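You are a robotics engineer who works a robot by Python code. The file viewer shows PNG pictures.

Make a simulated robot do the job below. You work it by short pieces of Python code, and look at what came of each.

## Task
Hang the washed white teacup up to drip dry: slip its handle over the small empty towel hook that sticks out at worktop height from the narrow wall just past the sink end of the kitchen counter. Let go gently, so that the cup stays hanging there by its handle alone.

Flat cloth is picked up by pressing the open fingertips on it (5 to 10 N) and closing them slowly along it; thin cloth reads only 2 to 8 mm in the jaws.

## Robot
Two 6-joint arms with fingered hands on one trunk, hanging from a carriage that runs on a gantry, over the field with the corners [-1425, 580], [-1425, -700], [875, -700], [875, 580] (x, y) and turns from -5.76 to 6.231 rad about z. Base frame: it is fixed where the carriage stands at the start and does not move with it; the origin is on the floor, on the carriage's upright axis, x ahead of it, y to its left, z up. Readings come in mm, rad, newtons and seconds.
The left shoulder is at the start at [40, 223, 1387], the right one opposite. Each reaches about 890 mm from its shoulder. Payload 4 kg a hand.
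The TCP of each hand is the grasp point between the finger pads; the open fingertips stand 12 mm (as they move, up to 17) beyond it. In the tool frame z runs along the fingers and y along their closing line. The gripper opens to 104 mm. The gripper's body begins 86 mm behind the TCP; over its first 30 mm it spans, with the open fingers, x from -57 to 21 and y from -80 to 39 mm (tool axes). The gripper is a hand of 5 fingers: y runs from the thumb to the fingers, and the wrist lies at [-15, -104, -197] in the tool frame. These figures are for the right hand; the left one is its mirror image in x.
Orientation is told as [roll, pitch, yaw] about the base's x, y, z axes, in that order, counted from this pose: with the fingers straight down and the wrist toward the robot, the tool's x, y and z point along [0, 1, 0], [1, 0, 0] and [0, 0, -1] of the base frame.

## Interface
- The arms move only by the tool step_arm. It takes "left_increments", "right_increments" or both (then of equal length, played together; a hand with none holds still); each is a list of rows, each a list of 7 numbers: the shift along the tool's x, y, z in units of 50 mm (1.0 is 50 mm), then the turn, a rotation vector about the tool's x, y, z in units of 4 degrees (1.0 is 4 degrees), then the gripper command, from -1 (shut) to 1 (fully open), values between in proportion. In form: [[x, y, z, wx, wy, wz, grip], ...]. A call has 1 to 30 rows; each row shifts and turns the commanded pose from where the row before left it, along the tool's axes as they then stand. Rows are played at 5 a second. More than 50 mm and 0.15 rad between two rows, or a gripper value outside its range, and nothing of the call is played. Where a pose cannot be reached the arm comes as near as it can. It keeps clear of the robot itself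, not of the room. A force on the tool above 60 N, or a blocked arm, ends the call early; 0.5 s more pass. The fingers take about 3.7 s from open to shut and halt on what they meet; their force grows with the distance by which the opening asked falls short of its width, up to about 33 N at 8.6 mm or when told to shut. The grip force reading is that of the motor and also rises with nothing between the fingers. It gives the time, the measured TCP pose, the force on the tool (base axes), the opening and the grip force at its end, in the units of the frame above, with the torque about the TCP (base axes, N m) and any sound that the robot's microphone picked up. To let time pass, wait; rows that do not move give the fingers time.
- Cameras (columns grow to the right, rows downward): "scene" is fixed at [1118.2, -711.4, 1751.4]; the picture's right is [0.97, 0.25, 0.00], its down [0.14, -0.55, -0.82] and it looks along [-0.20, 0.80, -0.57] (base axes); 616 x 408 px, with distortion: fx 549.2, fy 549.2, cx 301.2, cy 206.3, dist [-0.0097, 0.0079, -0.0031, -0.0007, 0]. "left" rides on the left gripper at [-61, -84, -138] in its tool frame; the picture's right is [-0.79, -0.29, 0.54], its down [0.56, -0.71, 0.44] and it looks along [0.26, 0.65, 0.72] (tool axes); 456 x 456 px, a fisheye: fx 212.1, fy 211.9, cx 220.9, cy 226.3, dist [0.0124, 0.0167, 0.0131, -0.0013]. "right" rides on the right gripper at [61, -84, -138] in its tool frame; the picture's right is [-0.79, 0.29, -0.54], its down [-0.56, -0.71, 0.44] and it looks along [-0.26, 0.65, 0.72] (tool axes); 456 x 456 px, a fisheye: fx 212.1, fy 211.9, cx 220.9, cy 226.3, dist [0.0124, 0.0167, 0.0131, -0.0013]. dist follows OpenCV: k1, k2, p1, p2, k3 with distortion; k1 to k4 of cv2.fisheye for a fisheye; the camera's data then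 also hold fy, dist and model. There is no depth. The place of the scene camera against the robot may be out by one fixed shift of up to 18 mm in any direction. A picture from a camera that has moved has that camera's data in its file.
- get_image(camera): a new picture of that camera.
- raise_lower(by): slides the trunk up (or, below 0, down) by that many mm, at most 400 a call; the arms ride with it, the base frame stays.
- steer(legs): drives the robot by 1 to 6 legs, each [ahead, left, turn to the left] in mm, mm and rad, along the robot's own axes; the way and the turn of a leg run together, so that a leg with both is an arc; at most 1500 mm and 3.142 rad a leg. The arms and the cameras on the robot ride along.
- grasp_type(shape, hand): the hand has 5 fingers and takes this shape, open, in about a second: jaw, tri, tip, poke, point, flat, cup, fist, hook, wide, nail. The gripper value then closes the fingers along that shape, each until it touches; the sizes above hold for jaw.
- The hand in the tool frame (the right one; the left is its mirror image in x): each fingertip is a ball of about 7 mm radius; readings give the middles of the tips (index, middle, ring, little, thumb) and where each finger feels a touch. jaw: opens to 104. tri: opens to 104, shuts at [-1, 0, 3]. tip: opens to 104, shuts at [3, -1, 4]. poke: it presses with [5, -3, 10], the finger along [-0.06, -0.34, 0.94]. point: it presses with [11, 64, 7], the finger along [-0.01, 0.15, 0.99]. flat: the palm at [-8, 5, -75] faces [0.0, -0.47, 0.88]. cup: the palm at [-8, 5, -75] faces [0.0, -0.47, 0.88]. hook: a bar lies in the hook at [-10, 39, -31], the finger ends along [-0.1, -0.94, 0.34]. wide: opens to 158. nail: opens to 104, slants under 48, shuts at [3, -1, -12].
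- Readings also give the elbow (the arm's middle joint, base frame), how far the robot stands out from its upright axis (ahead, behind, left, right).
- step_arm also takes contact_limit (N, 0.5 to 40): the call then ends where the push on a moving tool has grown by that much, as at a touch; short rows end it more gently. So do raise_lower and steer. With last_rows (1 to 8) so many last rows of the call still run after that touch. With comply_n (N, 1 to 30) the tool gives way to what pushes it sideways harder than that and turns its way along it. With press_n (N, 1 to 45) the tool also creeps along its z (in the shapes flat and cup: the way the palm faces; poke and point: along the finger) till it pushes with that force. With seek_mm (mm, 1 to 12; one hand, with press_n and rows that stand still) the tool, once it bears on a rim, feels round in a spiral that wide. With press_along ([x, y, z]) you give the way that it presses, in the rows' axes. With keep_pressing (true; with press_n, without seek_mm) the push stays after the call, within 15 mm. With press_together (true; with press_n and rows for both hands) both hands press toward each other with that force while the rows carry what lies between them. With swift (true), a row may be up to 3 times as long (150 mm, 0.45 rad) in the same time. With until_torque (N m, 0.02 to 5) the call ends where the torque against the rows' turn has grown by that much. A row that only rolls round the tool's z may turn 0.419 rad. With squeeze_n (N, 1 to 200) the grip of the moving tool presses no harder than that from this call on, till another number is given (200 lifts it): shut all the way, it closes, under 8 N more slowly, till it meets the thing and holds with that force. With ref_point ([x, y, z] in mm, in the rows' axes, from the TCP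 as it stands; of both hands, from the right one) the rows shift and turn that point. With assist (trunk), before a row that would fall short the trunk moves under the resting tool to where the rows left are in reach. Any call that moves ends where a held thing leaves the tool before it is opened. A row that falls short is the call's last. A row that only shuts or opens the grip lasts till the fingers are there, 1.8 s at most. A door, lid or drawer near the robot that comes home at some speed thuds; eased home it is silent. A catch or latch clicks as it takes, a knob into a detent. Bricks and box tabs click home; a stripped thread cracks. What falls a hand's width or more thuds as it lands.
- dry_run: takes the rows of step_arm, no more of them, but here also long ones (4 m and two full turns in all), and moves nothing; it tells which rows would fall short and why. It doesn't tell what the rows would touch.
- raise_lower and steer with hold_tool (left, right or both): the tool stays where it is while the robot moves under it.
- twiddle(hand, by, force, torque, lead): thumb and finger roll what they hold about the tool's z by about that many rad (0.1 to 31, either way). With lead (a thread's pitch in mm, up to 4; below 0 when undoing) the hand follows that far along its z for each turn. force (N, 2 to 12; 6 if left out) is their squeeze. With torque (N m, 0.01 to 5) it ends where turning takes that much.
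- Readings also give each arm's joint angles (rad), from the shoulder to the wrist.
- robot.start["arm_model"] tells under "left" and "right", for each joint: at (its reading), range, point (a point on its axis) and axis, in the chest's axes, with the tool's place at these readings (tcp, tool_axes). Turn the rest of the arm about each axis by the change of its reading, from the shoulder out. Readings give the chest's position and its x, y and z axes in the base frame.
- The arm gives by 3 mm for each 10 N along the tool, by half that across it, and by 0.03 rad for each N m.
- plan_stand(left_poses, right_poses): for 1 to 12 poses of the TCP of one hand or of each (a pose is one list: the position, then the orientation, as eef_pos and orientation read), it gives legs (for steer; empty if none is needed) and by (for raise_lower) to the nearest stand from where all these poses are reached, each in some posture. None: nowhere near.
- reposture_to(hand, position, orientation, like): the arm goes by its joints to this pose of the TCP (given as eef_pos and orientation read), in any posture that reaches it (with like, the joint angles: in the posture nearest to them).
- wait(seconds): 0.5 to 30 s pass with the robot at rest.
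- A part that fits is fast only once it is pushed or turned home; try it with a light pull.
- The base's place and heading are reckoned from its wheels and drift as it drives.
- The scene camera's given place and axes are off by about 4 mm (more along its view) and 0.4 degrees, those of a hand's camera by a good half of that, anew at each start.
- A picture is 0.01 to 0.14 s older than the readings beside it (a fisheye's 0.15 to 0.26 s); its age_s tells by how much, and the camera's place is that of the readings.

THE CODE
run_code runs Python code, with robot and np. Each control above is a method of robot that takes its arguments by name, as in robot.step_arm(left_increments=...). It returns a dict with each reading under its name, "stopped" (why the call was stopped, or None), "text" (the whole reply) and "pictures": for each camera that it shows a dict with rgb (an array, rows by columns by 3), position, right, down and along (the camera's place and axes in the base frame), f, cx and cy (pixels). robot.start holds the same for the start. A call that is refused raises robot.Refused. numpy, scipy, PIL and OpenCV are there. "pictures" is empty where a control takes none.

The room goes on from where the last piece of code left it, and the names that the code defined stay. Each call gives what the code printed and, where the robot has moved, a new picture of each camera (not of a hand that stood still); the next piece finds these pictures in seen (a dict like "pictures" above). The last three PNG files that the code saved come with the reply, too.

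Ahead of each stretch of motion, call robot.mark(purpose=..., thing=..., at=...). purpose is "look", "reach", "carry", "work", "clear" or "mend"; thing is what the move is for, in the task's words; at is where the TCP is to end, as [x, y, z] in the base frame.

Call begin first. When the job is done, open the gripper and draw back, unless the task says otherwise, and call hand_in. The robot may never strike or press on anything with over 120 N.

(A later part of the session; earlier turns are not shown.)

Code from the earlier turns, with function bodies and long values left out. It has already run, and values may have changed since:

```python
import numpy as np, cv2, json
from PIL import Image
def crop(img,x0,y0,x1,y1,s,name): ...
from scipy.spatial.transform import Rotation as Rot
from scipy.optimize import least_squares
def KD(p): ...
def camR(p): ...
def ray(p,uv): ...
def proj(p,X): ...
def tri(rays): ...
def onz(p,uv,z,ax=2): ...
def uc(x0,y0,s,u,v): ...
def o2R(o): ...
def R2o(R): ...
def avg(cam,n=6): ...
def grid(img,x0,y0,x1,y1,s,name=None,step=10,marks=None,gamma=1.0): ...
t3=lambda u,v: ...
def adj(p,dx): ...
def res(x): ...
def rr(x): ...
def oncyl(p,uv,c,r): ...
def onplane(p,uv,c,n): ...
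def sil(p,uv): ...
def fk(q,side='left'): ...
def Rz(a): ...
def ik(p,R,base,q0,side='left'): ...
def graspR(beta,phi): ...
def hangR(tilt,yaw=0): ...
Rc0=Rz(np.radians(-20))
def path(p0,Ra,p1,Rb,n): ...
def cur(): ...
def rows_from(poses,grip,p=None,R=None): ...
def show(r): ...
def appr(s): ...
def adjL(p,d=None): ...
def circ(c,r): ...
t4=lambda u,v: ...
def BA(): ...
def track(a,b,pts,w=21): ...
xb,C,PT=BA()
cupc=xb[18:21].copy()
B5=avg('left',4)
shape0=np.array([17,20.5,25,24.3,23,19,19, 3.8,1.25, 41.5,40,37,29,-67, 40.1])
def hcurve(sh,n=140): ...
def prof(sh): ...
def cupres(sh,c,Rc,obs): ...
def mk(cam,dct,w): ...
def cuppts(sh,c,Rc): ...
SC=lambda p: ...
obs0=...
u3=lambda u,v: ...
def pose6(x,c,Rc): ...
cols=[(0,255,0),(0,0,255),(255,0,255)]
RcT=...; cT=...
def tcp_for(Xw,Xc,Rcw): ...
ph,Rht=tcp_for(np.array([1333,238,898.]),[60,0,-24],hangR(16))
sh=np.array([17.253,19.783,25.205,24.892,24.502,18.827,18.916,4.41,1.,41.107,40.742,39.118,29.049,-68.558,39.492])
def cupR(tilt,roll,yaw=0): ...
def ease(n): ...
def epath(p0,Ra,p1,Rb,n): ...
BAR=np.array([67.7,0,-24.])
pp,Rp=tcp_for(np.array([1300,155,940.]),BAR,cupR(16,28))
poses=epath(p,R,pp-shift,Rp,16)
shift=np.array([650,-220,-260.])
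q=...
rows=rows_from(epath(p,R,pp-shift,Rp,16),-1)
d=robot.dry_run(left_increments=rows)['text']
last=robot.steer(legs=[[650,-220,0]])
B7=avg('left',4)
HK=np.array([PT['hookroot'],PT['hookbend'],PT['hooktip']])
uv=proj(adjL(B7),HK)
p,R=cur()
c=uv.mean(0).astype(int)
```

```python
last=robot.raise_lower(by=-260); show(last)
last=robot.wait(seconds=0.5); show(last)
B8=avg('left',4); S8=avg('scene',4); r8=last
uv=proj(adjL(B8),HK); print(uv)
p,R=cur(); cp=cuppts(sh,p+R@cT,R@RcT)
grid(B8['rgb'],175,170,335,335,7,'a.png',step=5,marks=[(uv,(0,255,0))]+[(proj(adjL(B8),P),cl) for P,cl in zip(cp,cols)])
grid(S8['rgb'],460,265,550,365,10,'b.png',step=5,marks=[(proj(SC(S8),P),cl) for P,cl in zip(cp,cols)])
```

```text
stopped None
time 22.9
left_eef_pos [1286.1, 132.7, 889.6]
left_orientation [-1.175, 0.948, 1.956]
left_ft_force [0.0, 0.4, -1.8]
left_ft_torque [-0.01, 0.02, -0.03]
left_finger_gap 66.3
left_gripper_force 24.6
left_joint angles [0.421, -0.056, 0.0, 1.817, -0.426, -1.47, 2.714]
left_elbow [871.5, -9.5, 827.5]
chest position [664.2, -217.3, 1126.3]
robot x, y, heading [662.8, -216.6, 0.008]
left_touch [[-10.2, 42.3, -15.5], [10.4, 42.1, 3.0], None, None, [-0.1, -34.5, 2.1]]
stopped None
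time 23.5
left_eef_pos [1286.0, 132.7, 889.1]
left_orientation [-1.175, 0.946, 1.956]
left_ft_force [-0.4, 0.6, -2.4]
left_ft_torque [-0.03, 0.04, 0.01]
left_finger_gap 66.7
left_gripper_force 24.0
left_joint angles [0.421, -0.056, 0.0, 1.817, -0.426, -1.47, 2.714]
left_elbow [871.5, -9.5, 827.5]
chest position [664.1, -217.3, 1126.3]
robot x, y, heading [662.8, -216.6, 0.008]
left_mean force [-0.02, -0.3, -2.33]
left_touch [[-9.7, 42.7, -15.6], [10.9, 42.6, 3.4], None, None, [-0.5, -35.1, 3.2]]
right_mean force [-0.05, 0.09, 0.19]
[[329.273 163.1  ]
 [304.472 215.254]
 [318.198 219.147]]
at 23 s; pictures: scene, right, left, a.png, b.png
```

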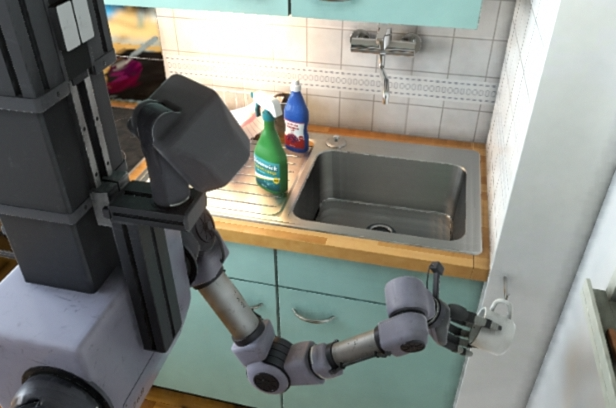

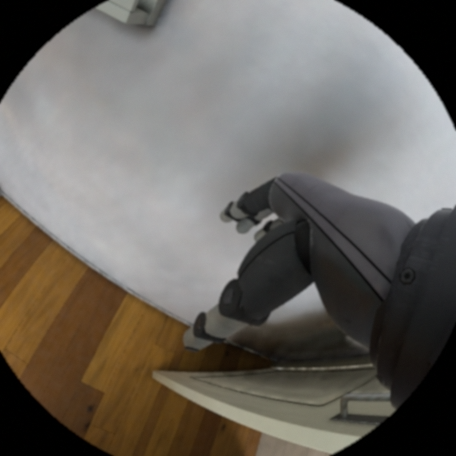

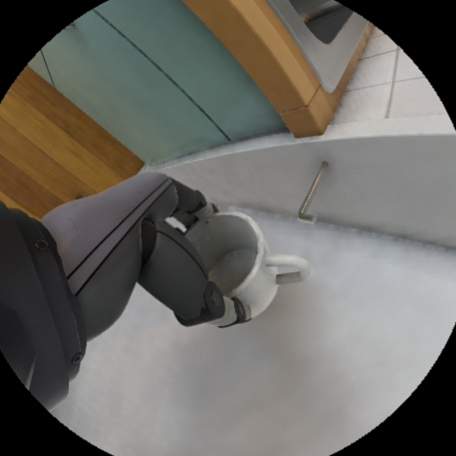

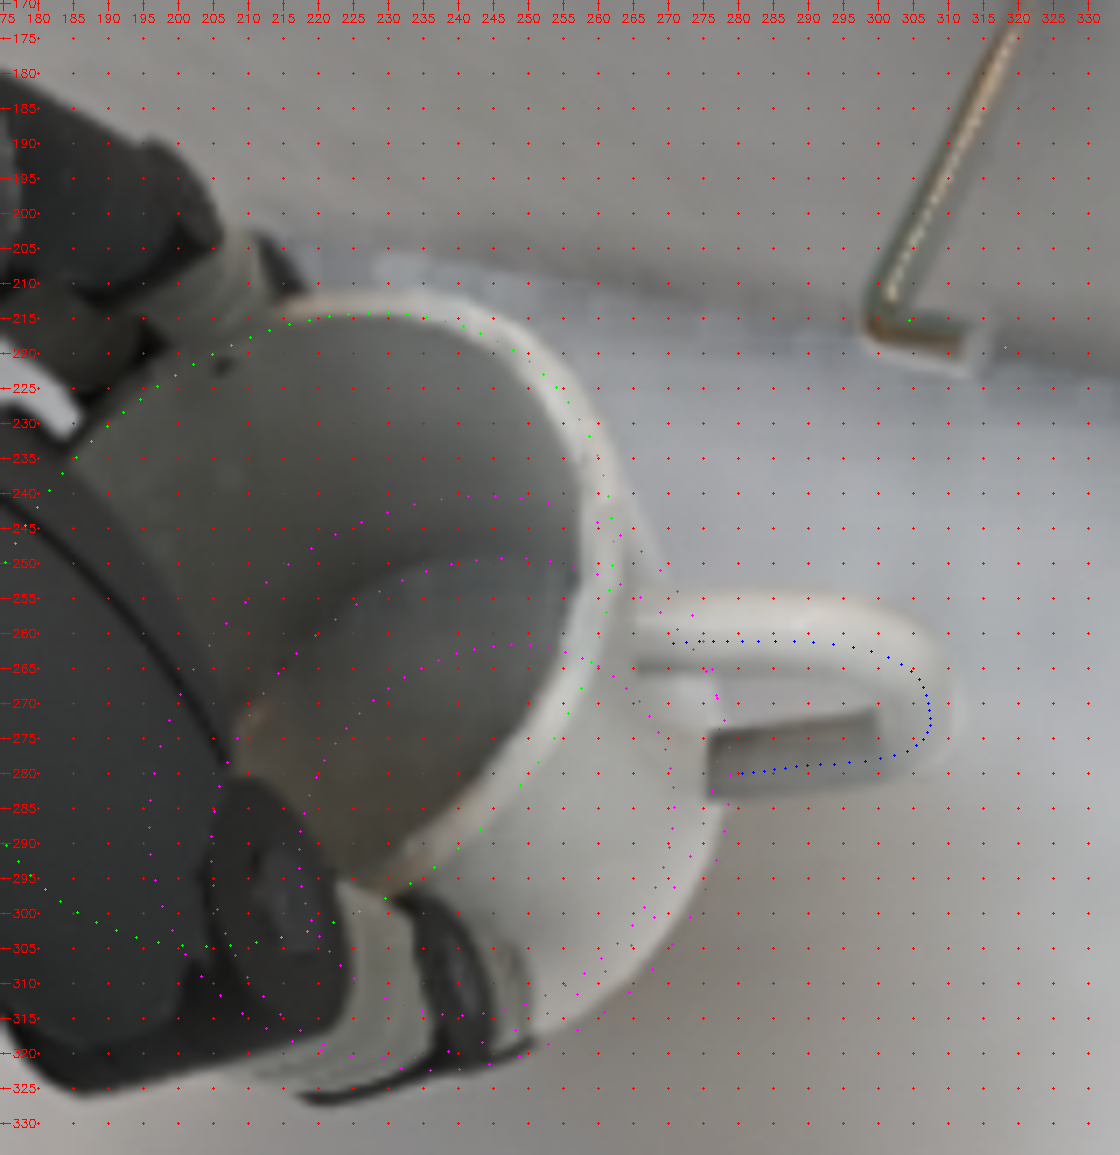

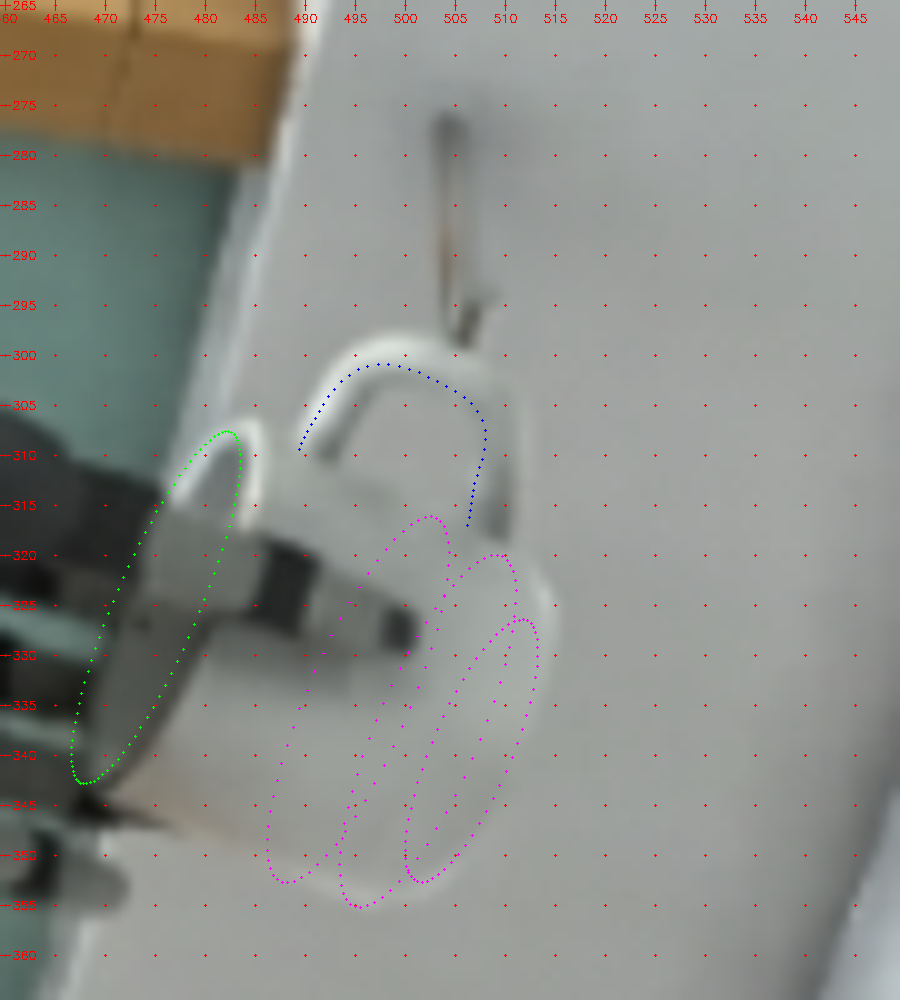

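```python
def avgf(cam,n=8):
    ps=[robot.get_image(camera=cam)['pictures'][cam] for i in range(n)]
    p=dict(ps[-1]); p['rgb']=np.mean([q['rgb'].astype(float) for q in ps],0); return p
def stretch(img,lo,hi): return np.clip((img.astype(float)-lo)*255/(hi-lo),0,255).astype(np.uint8)
S8=avgf('scene',10); B8=avgf('left',8)
m=np.median(S8['rgb'][290:330,515:530]); print(m)
grid(stretch(S8['rgb'],m-40,m+45),462,270,522,360,14,'a.png',step=5)
m=np.median(B8['rgb'][225:245,290:320]); print(m)
grid(stretch(B8['rgb'],m-100,m+50),285,152,340,232,14,'b.png',step=5)
grid(stretch(B8['rgb'],m-50,m+50),240,225,325,325,12,'c.png',step=5)
```

```text
160.7
156.875
at 23 s; pictures: a.png, b.png, c.png
```

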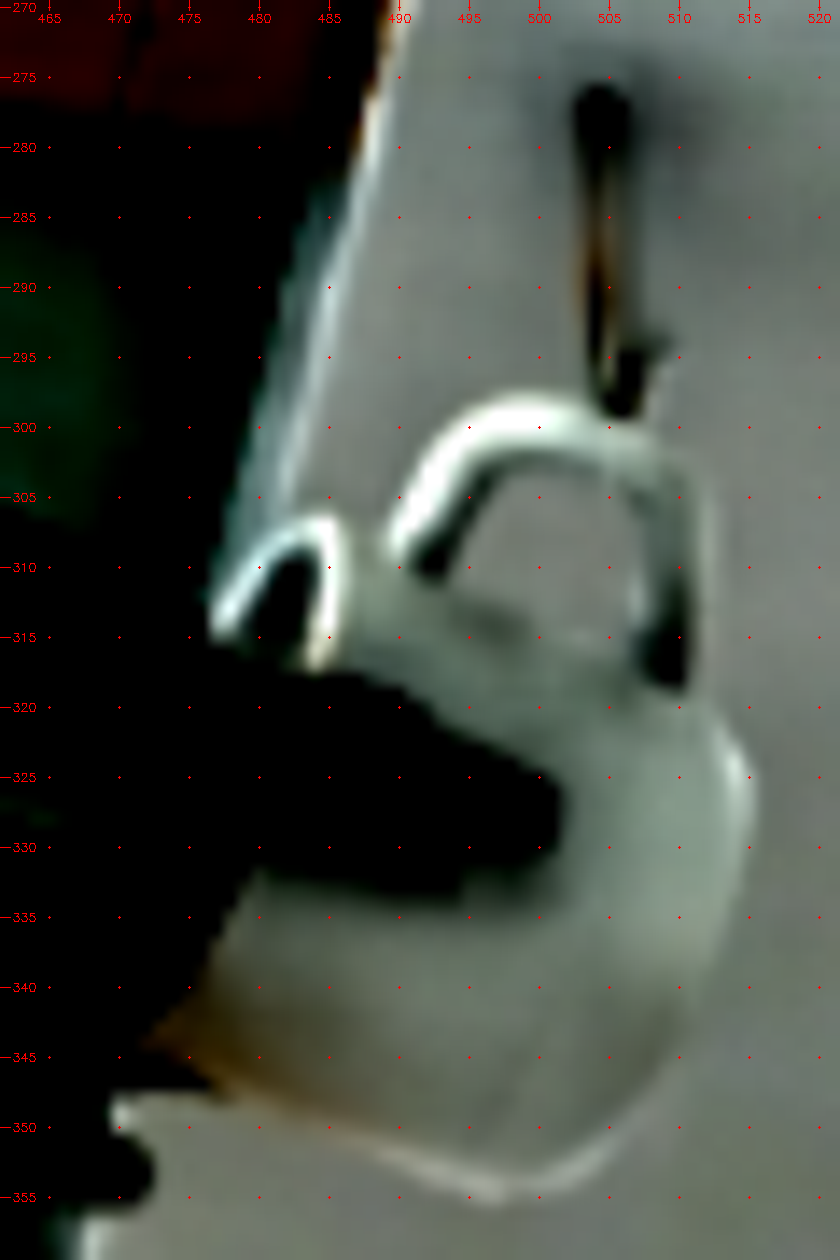

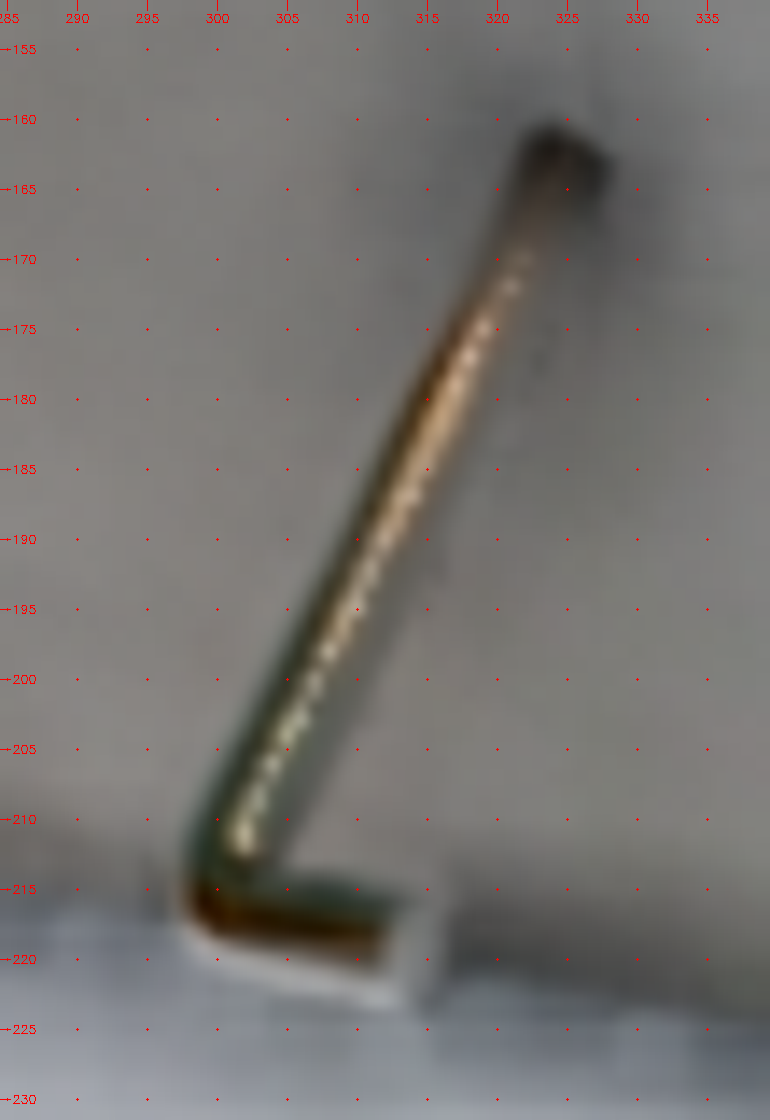

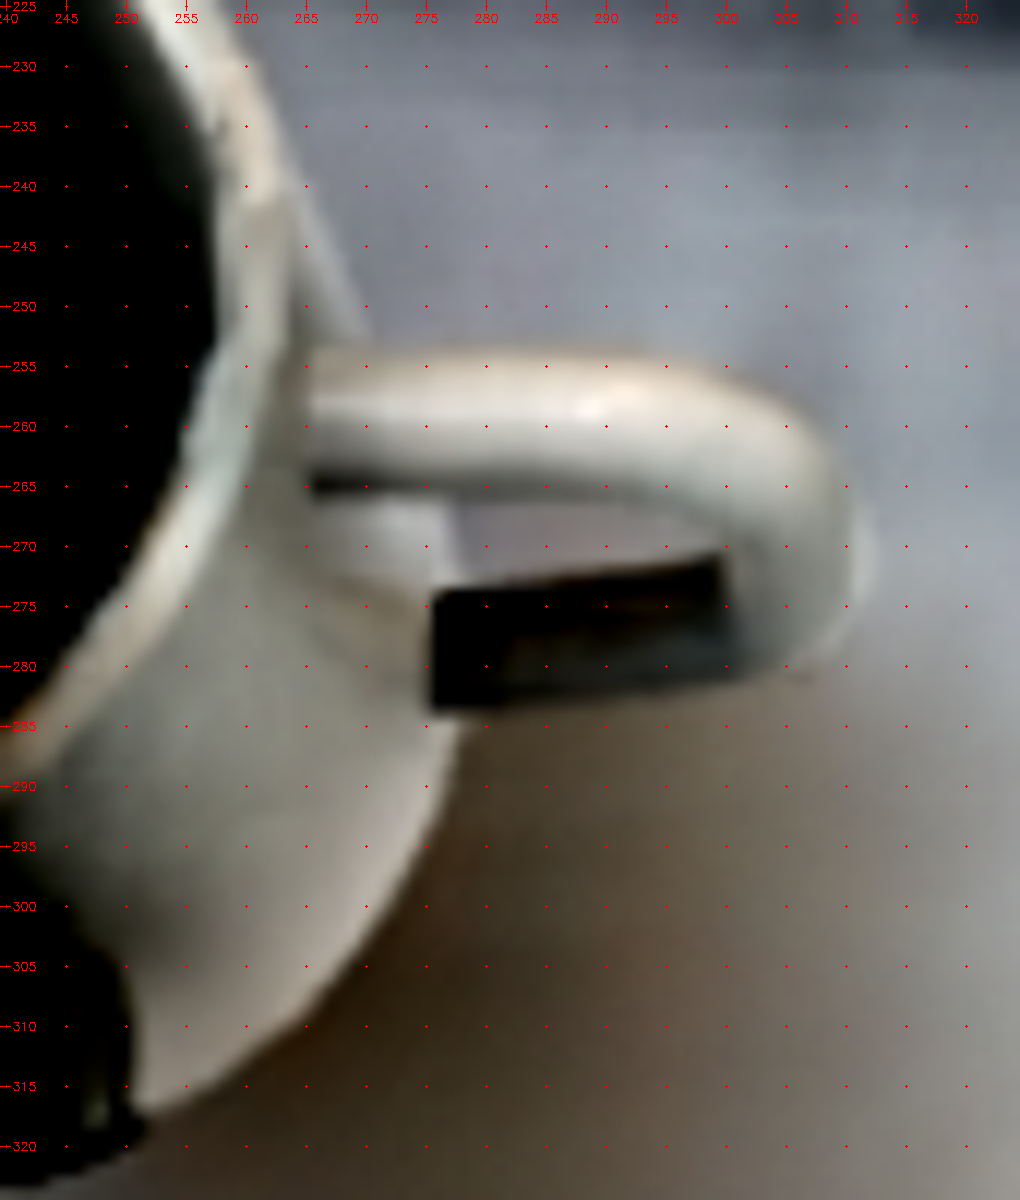

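```python
pk8={'hsil':[(272,253.3),(283,253.1),(293,253.6),(300,255.3),(306,258.7),(310.5,264),(312.5,270),(311,276),(307,279.7),(300,281.3),(290,282.6),(280,283.7),(270,266),(280,266),(290,266.3),(296,267.5),(297,270.8),(288,272),(280,273.2)],
'rimin':[(257.5,243),(257.5,251),(255.3,259),(253,268),(248,276.5),(241,284.5)],
'rimout':[(186,231),(192,225),(220,211.8),(230,210.8),(240,212.5),(249,217),(257.5,225),(262,233)],
'body':[(266,242),(269.5,250),(277,268),(277.3,287),(274,296.5),(269.5,304),(263,310.5),(255,316.3)]}
ps8={'hsil':[(489.3,306.5),(491.5,302),(494.5,298.6),(499,297.4),(503,298.2),(508.5,300.7),(512,304.5),(512.8,309),(512.3,315),(494.3,308.5),(496,305),(499.5,302.8),(503.5,303.5),(506.6,307),(506.6,312)],
'rim':[(477.6,313.5),(480.5,309),(483.7,307.3),(485.2,310.5),(484.3,316),(479,329.5),(475,338)],
'body':[(498,313.2),(503,314.8),(513,320.5),(515.5,325.5),(514.6,333),(512.3,341),(508.5,349),(503,354.3),(497,355.3),(490,352.8),(482,349.5)]}
L8=adjL(B8); L7=adjL(B7); obs8L=mk(L8,pk8,.4); obs8S=mk(SC(S8),ps8,1.)
p8,R8=cur(); c8=p8+R8@cT; Rc8=R8@RcT
def hookpts(x):
    b=x[:3]; d=np.array([np.sin(x[5]),np.cos(x[5]),0]); return np.array([b+d*x[3],b,b+[0,0,x[4]]])
def pl_res(cam,A,B_,uvs):
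    r=[]
    for uv in uvs:
        o,d=ray(cam,uv); n=np.cross(d,B_-A); r.append((A-o)@n/np.linalg.norm(n))
    return np.array(r)
hkS=[(504.4,277),(505.6,299),(507.7,293.9)]; hk8=[(324.9,162.7),(300.2,216.2),(314.2,219.3)]
def f(x):
    s_=x[:15].copy(); s_[8]=1; c,Rc=pose6(x[21:27],c8,Rc8); off=x[27:30]; H=hookpts(x[30:36])
    return np.r_[cupres(s_,*pose6(x[15:21],cupc,Rc0),obs0),cupres(s_,c,Rc,obs8L),cupres(s_,c+off,Rc,obs8S),off/[6,6,3],(x[:15]-shape0)/np.r_[[3]*7,1,.3,2,2,3,4,3,1],x[18:20]/.015,
      (proj(SC(S8),H+off)-hkS).ravel()/.4,(proj(L8,H)-hk8).ravel()/.5,(proj(L7,H[0])[0]-(209.2,170.3))/1.,pl_res(L7,H[0],H[1],[(196.6,188)])/1.5,(x[35]+.005)/.01,x[21:24]/2.5]
x0=np.r_[sh,np.zeros(12),3,0,0,PT['hookbend'],75,17,0]
s=least_squares(f,x0,loss='soft_l1',x_scale='jac',max_nfev=100)
print(s.cost,s.x[:15],'\n',s.x[15:27].reshape(2,6),'\noff',s.x[27:30],'hook',s.x[30:36],'\n',s.fun[-19:])
sh=s.x[:15].copy(); sh[8]=1; c8f,Rc8f=pose6(s.x[21:27],c8,Rc8); cT=R8.T@(c8f-p8); RcT=R8.T@Rc8f; off=s.x[27:30].copy(); hx=s.x[30:36].copy(); HK=hookpts(hx)
print(cT,cT+RcT@[53,0,-28]); print(hcurve(sh,13)[:,[0,2]].T); print(HK)
print('rod radius',pl_res(L8,HK[0],HK[1],[(304.3,200),(311.3,200),(299,210),(306.2,210)]),pl_res(L8,HK[1],HK[2],[(308,213.7),(308,222.7)]))
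cp=cuppts(sh,c8f,Rc8f)
grid(stretch(S8['rgb'],120,205),462,270,522,360,12,'a.png',step=50,marks=[(proj(SC(S8),P+off),cl) for P,cl in zip(cp+(HK,),cols+[(255,0,0)])])
```

```text
42.90021592440273 [ 16.759  19.124  24.579  25.029  24.768  19.417  20.249   4.753   1.25   41.147  41.056  39.867  34.15  -67.537  39.637] 
 [[-0.043 -0.331  0.154  0.015 -0.004  0.033]
 [ 0.27   0.685 -2.121  0.003 -0.003  0.01 ]] 
off [ 2.196 -2.878  6.966] hook [1328.735  216.645  896.671   74.229   17.295   -0.011] 
 [-1.699  0.107  0.181  2.083 -0.715  0.214  1.397  0.571 -0.453  0.075  0.319 -0.794  1.772  0.129 -1.909 -0.588  0.108  0.274 -0.848]
[ -2.067   7.957 -15.312] [-43.472 -20.775  17.138]
[[ 43.     47.526  52.562  58.593  64.286  67.318  68.029  67.492  64.45   58.604  52.709  47.935  43.   ]
 [-12.241 -12.107 -12.438 -13.407 -16.71  -22.484 -29.    -35.563 -41.384 -44.604 -45.816 -47.419 -49.249]]
[[1327.927  290.869  896.671]
 [1328.735  216.645  896.671]
 [1328.735  216.645  913.966]]
rod radius [-3.575  2.94  -3.76   2.773] [ 3.82  -4.714]
at 23 s; pictures: a.png
```

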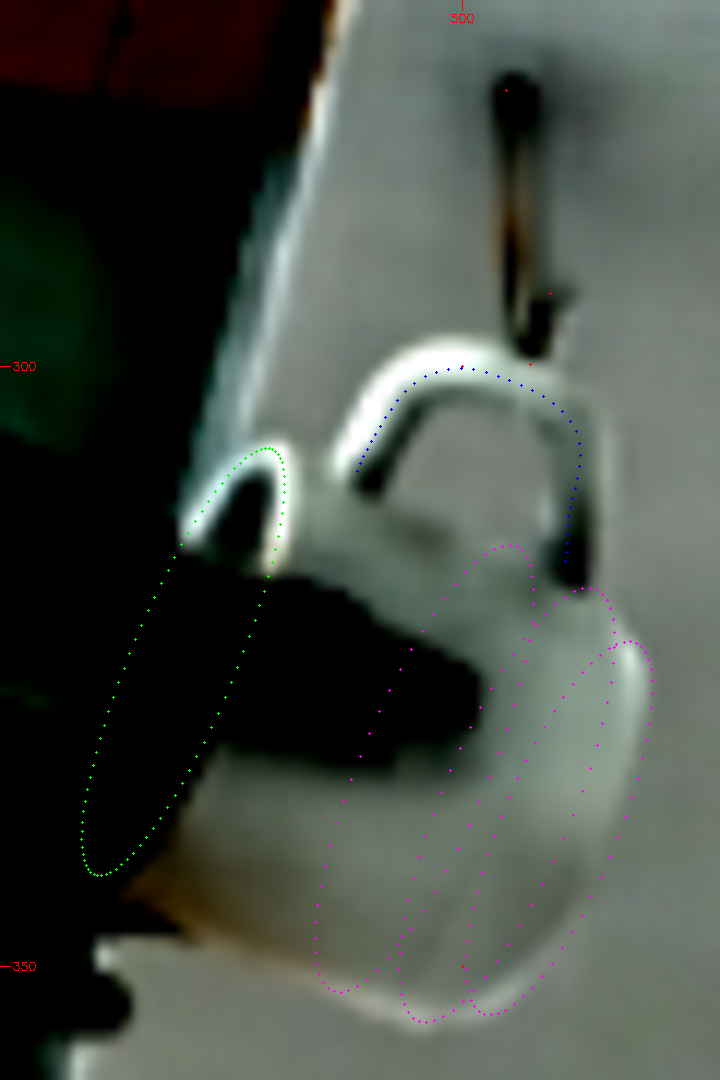

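```python
def hookcloud(HK):
    a=np.linspace(0,2*np.pi,16,endpoint=False); P=[]
    for t in np.linspace(0,1,40): P.append(HK[1]+(HK[0]-HK[1])*t+3.7*np.c_[np.cos(a),0*a,np.sin(a)])
    for z in np.linspace(-2,HK[2][2]-HK[1][2],12): P.append(HK[1]+[0,0,z]+4*np.c_[np.cos(a),np.sin(a),0*a])
    P.append(HK[2]+2*np.c_[np.cos(a),np.sin(a),0*a])
    return np.vstack(P)
def clear(Xbar,Rcw,HC):
    c=Xbar-Rcw@BAR; Q=(HC-c)@Rcw; H=hcurve(sh,60)
    dh=np.linalg.norm(Q[:,None]-H[None],axis=2).min()-4.7
    db=(np.hypot(Q[:,0],Q[:,1])-41.2).min()
    tt=RcT.T@(np.array([[0,-40,3],[0,-46,-10],[0,-50,-22]])-cT).T
    dt=np.linalg.norm(Q[:,None]-tt.T[None],axis=2).min()-10
    return dh,db,dt
HC=hookcloud(HK); BAR=np.array([68,0,-27.])
from scipy.optimize import minimize
for roll in (0,15,30,38):
    print('roll',roll)
    for dy in (-16,-10,-5,0,5,10,15,20):
        o=minimize(lambda v:-min(clear(HK[1]+[v[0],dy,v[1]],cupR(12,roll),HC)),[2,22 if dy<8 else 15],method='Nelder-Mead',bounds=[(-3,6),(8,32)])
        print('  ',dy,o.x.round(1),np.round(clear(HK[1]+[o.x[0],dy,o.x[1]],cupR(12,roll),HC),1))
print('bar now',p8+R8@(cT+RcT@BAR)-HK[1])
```

```text
roll 0
   -16 [ 2.1 14.4] [ 7.3 11.1 49. ]
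   -10 [-2.3 22.4] [ 2.9  2.9 41.5]
   -5 [ 1.8 22.7] [ 0.9  0.9 35.8]
   0 [ 1.8 22.9] [ 0.4  0.4 31.3]
   5 [ 1.8 22.6] [ 0.7  0.7 27.2]
   10 [ 1.9 16.3] [ 1.4  6.8 26.8]
   15 [ 1.9 16.3] [ 6.4  6.8 23.5]
   20 [ 1.2 15.8] [ 7.5  7.5 21.2]
roll 15
   -16 [-3.  24.3] [ 9.   9.  53.6]
   -10 [-2.8 25.2] [ 4.8  4.8 47.7]
   -5 [ 1.9 24.3] [ 2.4  2.4 41.8]
   0 [ 1.9 23.6] [ 1.1  1.1 37. ]
   5 [ 1.8 22.4] [ 0.5  0.5 32.4]
   10 [ 2.2 14.4] [ 1.4  6.9 29.6]
   15 [ 1.  14.7] [ 6.4  6.4 25.4]
   20 [ 0.2 14.8] [ 6.4  6.4 21.4]
roll 30
   -16 [-3.  30.4] [12.8 12.8 59.5]
   -10 [-3.  29.4] [ 8.3  8.3 53.7]
   -5 [-2.7 28.1] [ 5.1  5.1 48.7]
   0 [ 0.  25.5] [ 2.7  2.7 43.2]
   5 [ 1.8 22.9] [ 1.  1. 38.]
   10 [ 2.3 14.4] [ 1.5  5.5 33. ]
   15 [-1.4 13.8] [ 5.   5.  29.3]
   20 [ 0.5 12.5] [ 4.1  4.1 24. ]
roll 38
   -16 [ 3.4 32. ] [14.4 15.9 60.3]
   -10 [-0.3 32. ] [11.  11.  55.1]
   -5 [-3.  30.6] [ 7.6  7.6 50.7]
   0 [-1.4 27.6] [ 4.4  4.4 45.3]
   5 [-1.2 24.7] [ 2.   2.  40.4]
   10 [ 2.4 14.5] [ 1.5  5.1 34.7]
   15 [-2.3 13.2] [ 4.3  4.3 31.3]
   20 [-1.9 11.8] [ 3.1  3.1 26.5]
bar now [-15.187 -50.844  41.869]
at 23 s; pictures: none, as the robot has not moved
```

```python
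base=(664.1,-217.3,0.008,1126.3)
for roll in (45,55,62):
    print('roll',roll)
    for dy in (0,5,8,11,13,15,17):
        o=minimize(lambda v:-min(clear(HK[1]+[v[0],dy,v[1]],cupR(12,roll),HC)),[2,25],method='Nelder-Mead',bounds=[(-1,4),(8,40)])
        print('  ',dy,o.x.round(1),np.round(clear(HK[1]+[o.x[0],dy,o.x[1]],cupR(12,roll),HC),1))
    for dz in (36,30,25,20,16,12):
        o=minimize(lambda v:-min(clear(HK[1]+[1,v[0],dz],cupR(12,roll),HC)),[12],method='Nelder-Mead')
        print('   dz',dz,o.x.round(1),np.round(clear(HK[1]+[1,o.x[0],dz],cupR(12,roll),HC),1))
    p_,R_=tcp_for(HK[1]+[1,10,28],BAR,cupR(12,roll)); q,e,pts=ik(p_,R_,base,last['left_joint angles']); print(p_.round(),q,round(e,1),pts[3].round(),pts[5].round(),'cam',(p_+R_@[-61,-84,-138]).round())
```

```text
roll 45
   0 [-1.  29.6] [ 6.6  6.6 46.8]
   5 [-1. 26.] [ 3.4  3.4 41.5]
   8 [-1.  23.4] [ 2.1  2.1 38.3]
   11 [ 2.5 12.7] [ 2.5  5.6 34.3]
   13 [ 1.6 12.7] [ 4.4  4.4 32.6]
   15 [-1.  12.4] [ 3.9  3.9 31.4]
   17 [-1.  11.7] [ 3.2  3.2 29.5]
   dz 36 [-7.606e+29] [7.606e+29 7.523e+29 7.606e+29]
   dz 30 [-7.606e+29] [7.606e+29 7.523e+29 7.606e+29]
   dz 25 [5.5] [ 3.   3.  40.3]
   dz 20 [10.] [ 2.   2.  35.6]
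   dz 16 [11.8] [ 3.1  3.1 33.9]
   dz 12 [12.4] [ 3.7  5.5 33.3]
[1306.  180.  886.] [ 0.45   0.205  0.     1.8    0.02  -1.495  2.984] 0.0 [875.  78. 836.] [1130.  133. 1016.] cam [1187.  213. 1007.]
roll 55
   0 [-1.  34.1] [11.2 11.2 50.7]
   5 [-1.  29.4] [ 6.8  6.8 44.4]
   8 [-1.  26.1] [ 4.5  4.5 40.6]
   11 [ 1.7 20.2] [ 3.   3.  35.3]
   13 [ 2.  12.8] [ 4.5  4.5 32.1]
   15 [-1.  12.3] [ 3.7  3.7 31. ]
   17 [-1.  11.2] [ 2.7  2.7 29. ]
   dz 36 [-7.606e+29] [7.606e+29 7.495e+29 7.606e+29]
   dz 30 [3.6] [ 7.7  7.7 45.4]
   dz 25 [8.4] [ 4.1  4.1 39.3]
   dz 20 [11.2] [ 3.   3.  35.3]
   dz 16 [12.3] [ 3.7  3.7 33.4]
   dz 12 [12.4] [ 3.7  5.6 32.8]
[1306.  174.  895.] [ 0.49   0.25   0.     1.805  0.174 -1.563  3.002] 21.4 [885.  93. 846.] [1137.  147. 1033.] cam [1187.  227. 1008.]
roll 62
   0 [-1. 40.] [17.2 15.4 55.9]
   5 [-1. 40.] [15.3 10.5 52. ]
   8 [-1.  32.5] [ 9.2  7.5 45.3]
   11 [-1.  24.5] [ 4.9  4.9 38.8]
   13 [ 3.5 12.9] [ 4.6  4.8 31.6]
   15 [-1.  12.5] [ 4.   4.  30.9]
   17 [-1.  11.3] [ 2.8  2.8 28.7]
   dz 36 [-7.606e+29] [7.606e+29 7.477e+29 7.606e+29]
   dz 30 [6.9] [ 8.2  8.2 44.4]
   dz 25 [10.3] [ 5.2  5.2 39.1]
   dz 20 [12.3] [ 4.   4.  35.2]
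   dz 16 [13.] [ 4.3  4.3 33.1]
   dz 12 [12.4] [ 3.7  6.2 32.6]
[1306.  170.  901.] [ 0.521  0.289  0.     1.787  0.291 -1.587  3.002] 39.8 [892. 106. 855.] [1144.  160. 1041.] cam [1187.  237. 1007.]
at 23 s; pictures: none, as the robot has not moved
```

```python
for roll in (48,56):
  for tilt in (0,12,24):
    for yaw in (-10,0,10,20):
        Rw=cupR(tilt,roll,yaw)
        p_,R_=tcp_for(HK[1]+[1,6,30],BAR,Rw); q,e,pts=ik(p_,R_,base,last['left_joint angles'])
        cl=[]
        for dz in (22,19):
            o=minimize(lambda v:-min(clear(HK[1]+[v[0],v[1],dz],Rw,HC)),[1,11],method='Nelder-Mead',bounds=[(-8,8),(5,18)],options={'xatol':.1,'fatol':.05,'initial_simplex':[[1,11],[-2,11],[1,9]]}); cl.append((o.x.round(1).tolist(),round(-o.fun,1)))
        print(roll,tilt,yaw,q,round(e,1),cl)
```

```text
48 0 -10 [ 0.386  0.231  0.     1.829  0.09  -1.331  3.002] 9.2 [([-0.1, 9.1], np.float64(2.2)), ([-1.0, 11.0], np.float64(2.3))]
48 0 0 [ 0.447  0.119  0.     1.759 -0.126 -1.363  3.002] 30.0 [([-1.0, 8.9], np.float64(2.1)), ([-0.9, 10.7], np.float64(2.2))]
48 0 10 [ 0.501  0.054  0.     1.696 -0.276 -1.401  3.002] 54.9 [([-4.2, 8.3], np.float64(2.2)), ([-4.4, 10.0], np.float64(2.3))]
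48 0 20 [ 0.549  0.017  0.     1.64  -0.385 -1.442  3.002] 82.4 [([-6.3, 7.2], np.float64(2.2)), ([-5.8, 9.3], np.float64(2.2))]
48 12 -10 [ 0.413  0.355  0.     1.868  0.316 -1.502  2.936] 0.0 [([2.9, 8.7], np.float64(2.2)), ([-1.1, 12.1], np.float64(2.5))]
48 12 0 [ 0.463  0.208  0.     1.812  0.059 -1.526  3.002] 2.9 [([0.9, 9.1], np.float64(2.3)), ([-2.5, 11.6], np.float64(2.5))]
48 12 10 [ 0.522  0.097  0.     1.728 -0.162 -1.539  3.002] 23.6 [([-0.3, 9.1], np.float64(2.2)), ([-4.4, 11.0], np.float64(2.5))]
48 12 20 [ 0.572  0.036  0.     1.657 -0.308 -1.559  3.002] 49.4 [([-1.3, 9.0], np.float64(2.2)), ([-6.6, 10.0], np.float64(2.5))]
48 24 -10 [ 0.476  0.458  0.     1.845  0.517 -1.663  2.823] 0.0 [([6.7, 6.9], np.float64(2.6)), ([2.1, 11.9], np.float64(2.9))]
48 24 0 [ 0.51   0.32   0.     1.827  0.28  -1.703  2.913] 0.0 [([4.7, 8.3], np.float64(2.6)), ([0.0, 12.1], np.float64(2.9))]
48 24 10 [ 0.553  0.193  0.     1.769  0.052 -1.711  2.999] 0.0 [([3.8, 8.8], np.float64(2.6)), ([-2.1, 11.9], np.float64(2.9))]
48 24 20 [ 0.608  0.088  0.     1.677 -0.168 -1.707  3.002] 20.9 [([2.3, 9.3], np.float64(2.6)), ([-4.1, 11.4], np.float64(2.9))]
56 0 -10 [ 0.428  0.262  0.     1.829  0.206 -1.407  3.002] 28.2 [([-1.6, 10.7], np.float64(3.2)), ([-0.8, 11.8], np.float64(3.1))]
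56 0 0 [ 0.479  0.141  0.     1.774 -0.026 -1.435  3.002] 47.1 [([-1.0, 10.3], np.float64(3.2)), ([-3.3, 11.5], np.float64(3.1))]
56 0 10 [ 0.524  0.07   0.     1.719 -0.188 -1.458  3.002] 70.2 [([-4.3, 9.7], np.float64(3.2)), ([-2.8, 11.2], np.float64(3.1))]
56 0 20 [ 0.566  0.029  0.     1.667 -0.304 -1.483  3.002] 96.5 [([-5.0, 9.1], np.float64(3.2)), ([-6.1, 10.0], np.float64(3.1))]
56 12 -10 [ 0.442  0.405  0.     1.862  0.464 -1.538  3.002] 7.8 [([2.5, 10.2], np.float64(3.2)), ([1.3, 12.0], np.float64(3.2))]
56 12 0 [ 0.497  0.241  0.     1.81   0.175 -1.577  3.002] 23.6 [([1.1, 10.4], np.float64(3.3)), ([-1.2, 12.1], np.float64(3.2))]
56 12 10 [ 0.544  0.126  0.     1.747 -0.053 -1.586  3.002] 42.2 [([-1.5, 10.5], np.float64(3.3)), ([-3.0, 11.7], np.float64(3.2))]
56 12 20 [ 0.585  0.059  0.     1.687 -0.21  -1.592  3.002] 65.7 [([-2.7, 10.2], np.float64(3.3)), ([-4.4, 11.1], np.float64(3.2))]
56 24 -10 [ 0.489  0.526  0.     1.836  0.699 -1.659  2.926] 0.0 [([6.4, 8.8], np.float64(3.6)), ([2.7, 12.5], np.float64(3.6))]
56 24 0 [ 0.522  0.382  0.     1.829  0.451 -1.707  3.002] 5.3 [([4.9, 9.7], np.float64(3.6)), ([1.4, 12.4], np.float64(3.5))]
56 24 10 [ 0.574  0.23   0.     1.771  0.17  -1.732  3.002] 21.1 [([3.8, 10.2], np.float64(3.6)), ([-1.0, 12.5], np.float64(3.5))]
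56 24 20 [ 0.616  0.122  0.     1.704 -0.054 -1.727  3.002] 40.3 [([1.1, 10.8], np.float64(3.6)), ([-4.0, 12.2], np.float64(3.5))]
at 23 s; pictures: none, as the robot has not moved
```

```python
Rw=cupR(30,54,-4)
for dz in (34,30,26,23,20,17,14,12):
    o=minimize(lambda v:-min(clear(HK[1]+[v[0],v[1],dz],Rw,HC)),[3,9],method='Nelder-Mead',bounds=[(2,6),(2,18)],options={'xatol':.1,'fatol':.05,'initial_simplex':[[3,11],[5,11],[3,9]]})
    print(dz,o.x.round(1),np.round(clear(HK[1]+[*o.x,dz],Rw,HC),1))
def barpath(b0,Ra,b1,Rb,ss):
    rv=Rot.from_matrix(Ra.T@Rb).as_rotvec()
    return [(b0+(b1-b0)*s,Ra@Rot.from_rotvec(rv*s).as_matrix()) for s in ss]
p,R=cur(); b0=p+R@(cT+RcT@BAR)
bp=barpath(b0,R@RcT,HK[1]+[5,1,36],Rw,ease(9))
ok=True
for b,Rc in bp+barpath(HK[1]+[2,13.5,13],Rw,HK[1]+[0,17,13],cupR(12,0),ease(6)):
    p_,R_=tcp_for(b,BAR,Rc); q,e,pts=ik(p_,R_,base,last['left_joint angles']); cl=clear(b,Rc,HC); print((b-HK[1]).round(1),np.round(cl,1),q,round(e,1))
rows=rows_from([tcp_for(b,BAR,Rc) for b,Rc in bp+bp[-1:]*2],-1); print(robot.dry_run(left_increments=rows)['text'])
```

```text
34 [2. 2.] [ 9.9  9.7 48.8]
30 [2. 2.] [ 6.5 10.  47. ]
26 [6.  6.1] [ 5.   5.  40.4]
23 [6.  8.4] [ 3.8  3.8 37.3]
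20 [ 3.4 11.7] [ 3.5  3.5 35.1]
17 [ 3.5 12.4] [ 3.9  4.  33.6]
14 [ 4.4 12.7] [ 4.6  4.6 32.3]
12 [ 6.  12.1] [ 4.8  5.  31.5]
[-14.5 -49.1  41.7] [46.8 41.3 94.6] [ 0.425 -0.038  0.     1.826 -0.395 -1.492  2.716] 0.0
[-12.6 -44.3  41.1] [42.5 38.9 90.4] [ 0.439  0.002  0.     1.841 -0.311 -1.544  2.717] 0.0
[-10.  -37.4  40.3] [36.2 35.  84.1] [ 0.459  0.063  0.     1.858 -0.185 -1.613  2.731] 0.0
[ -6.8 -29.2  39.4] [29.  30.  76.6] [ 0.481  0.143  0.     1.869 -0.027 -1.681  2.762] 0.0
[ -3.4 -20.6  38.4] [22.1 24.4 68.5] [ 0.503  0.231  0.     1.87   0.148 -1.734  2.805] 0.0
[ -0.2 -12.4  37.5] [17.  18.7 61. ] [ 0.523  0.318  0.     1.858  0.319 -1.765  2.849] 0.0
[ 2.5 -5.5 36.7] [14.3 13.8 54.8] [ 0.541  0.389  0.     1.838  0.464 -1.776  2.881] 0.0
[ 4.3 -0.8 36.2] [13.4 10.4 50.7] [ 0.555  0.436  0.     1.817  0.561 -1.779  2.898] 0.0
[ 5.  1. 36.] [13.3  9.1 49.3] [ 0.56   0.453  0.     1.808  0.596 -1.779  2.902] 0.0
[ 1.9 13.8 13. ] [ 2.   5.3 32.7] [ 0.492  0.447  0.     1.799  0.512 -1.69   2.852] 0.0
[ 1.5 14.4 13. ] [ 2.5  5.1 32.4] [ 0.453  0.346  0.     1.802  0.24  -1.615  2.755] 0.0
[ 1.  15.2 13. ] [ 4.4  6.5 29.2] [ 0.401  0.234  0.     1.761 -0.083 -1.441  2.666] 0.0
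[ 0.5 16.1 13. ] [ 4.4  8.9 26.1] [ 0.351  0.161  0.     1.671 -0.38  -1.214  2.667] 0.0
[ 0.1 16.7 13. ] [ 4.4 10.3 25.3] [ 0.322  0.136  0.     1.569 -0.617 -1.036  2.754] 0.0
[ 0. 17. 13.] [ 4.5 10.4 25.4] [ 0.314  0.134  0.     1.52  -0.722 -0.971  2.815] 0.0
every row is in reach
left fingertips at the last pose, as now bent (base frame): [[1282.0, 194.0, 864.0], [1274.0, 176.0, 861.0], [1265.0, 158.0, 866.0], [1246.0, 141.0, 869.0], [1303.0, 167.0, 943.0]]
at 23 s; pictures: scene
```

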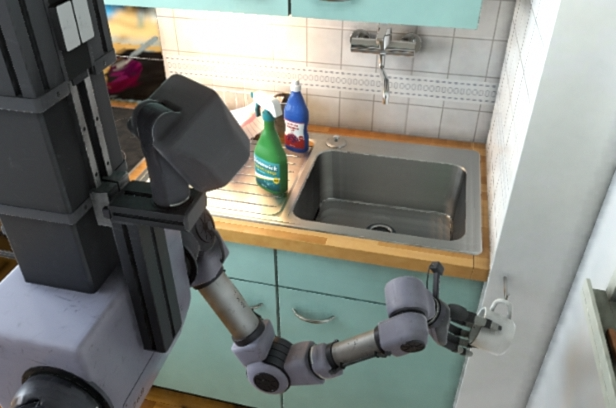

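```python
robot.mark(purpose='carry',thing='white teacup',at=tcp_for(HK[1]+[0,17,8],BAR,cupR(12,0))[0].round().tolist())
bp=barpath(b0,R@RcT,HK[1]+[5,1,33],Rw,ease(9))
last=robot.step_arm(left_increments=rows_from([tcp_for(b,BAR,Rc) for b,Rc in bp+bp[-1:]*2],-1)); show(last)
def look(tag=None):
    global Bn,Sn
    Sn=avgf('scene',8); Bn=avgf('left',6); p,R=cur(); cp=cuppts(sh,p+R@cT,R@RcT)
    hk=np.vstack([np.linspace(HK[0],HK[1],16),np.linspace(HK[1],HK[2],5)])
    print('bar',p+R@(cT+RcT@BAR)-HK[1],'hook px',proj(adjL(Bn),HK).round(1).tolist())
    m=np.median(Sn['rgb'][290:330,525:540]); a=stretch(Sn['rgb'],m-60,m+50)
    Image.fromarray(np.hstack([grid(a,470,268,530,350,11,step=5),grid(a,470,268,530,350,11,step=50,marks=[(proj(SC(Sn),P+off),cl) for P,cl in zip(cp+(hk,),cols+[(255,0,0)])])])).save('a.png')
    a=stretch(Bn['rgb'],40,220)
    grid(a,250,195,345,305,11,'b.png',step=5)
    grid(a,175,185,345,335,6,'c.png',step=50,marks=[(proj(adjL(Bn),P),cl) for P,cl in zip(cp+(hk,),cols+[(255,0,0)])])
look(); B9,S9,r9=Bn,Sn,last
```

```text
stopped None
time 26.2
left_eef_pos [1287.7, 176.1, 904.8]
left_orientation [-0.246, 1.193, 2.532]
left_ft_force [0.4, -0.2, -2.6]
left_ft_torque [0.01, 0.01, -0.01]
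left_finger_gap 66.9
left_gripper_force 23.9
left_joint angles [0.555, 0.445, 0.0, 1.803, 0.59, -1.77, 2.89]
left_elbow [890.4, 158.4, 877.1]
chest position [664.1, -217.3, 1126.2]
robot x, y, heading [662.8, -216.6, 0.008]
left_mean force [-0.41, -0.02, -2.45]
left_touch [[-9.7, 43.3, -15.1], [9.8, 43.0, 2.7], None, None, [-1.2, -34.6, 2.9]]
right_mean force [0.02, 0.23, 0.33]
left joints allow a turn about the tool's z of [2.094, 0.0]
bar [ 3.796  0.23  33.159] hook px [[334.1, 171.8], [284.5, 244.6], [292.9, 255.9]]
at 26 s; pictures: scene, left, a.png, b.png, c.png
```

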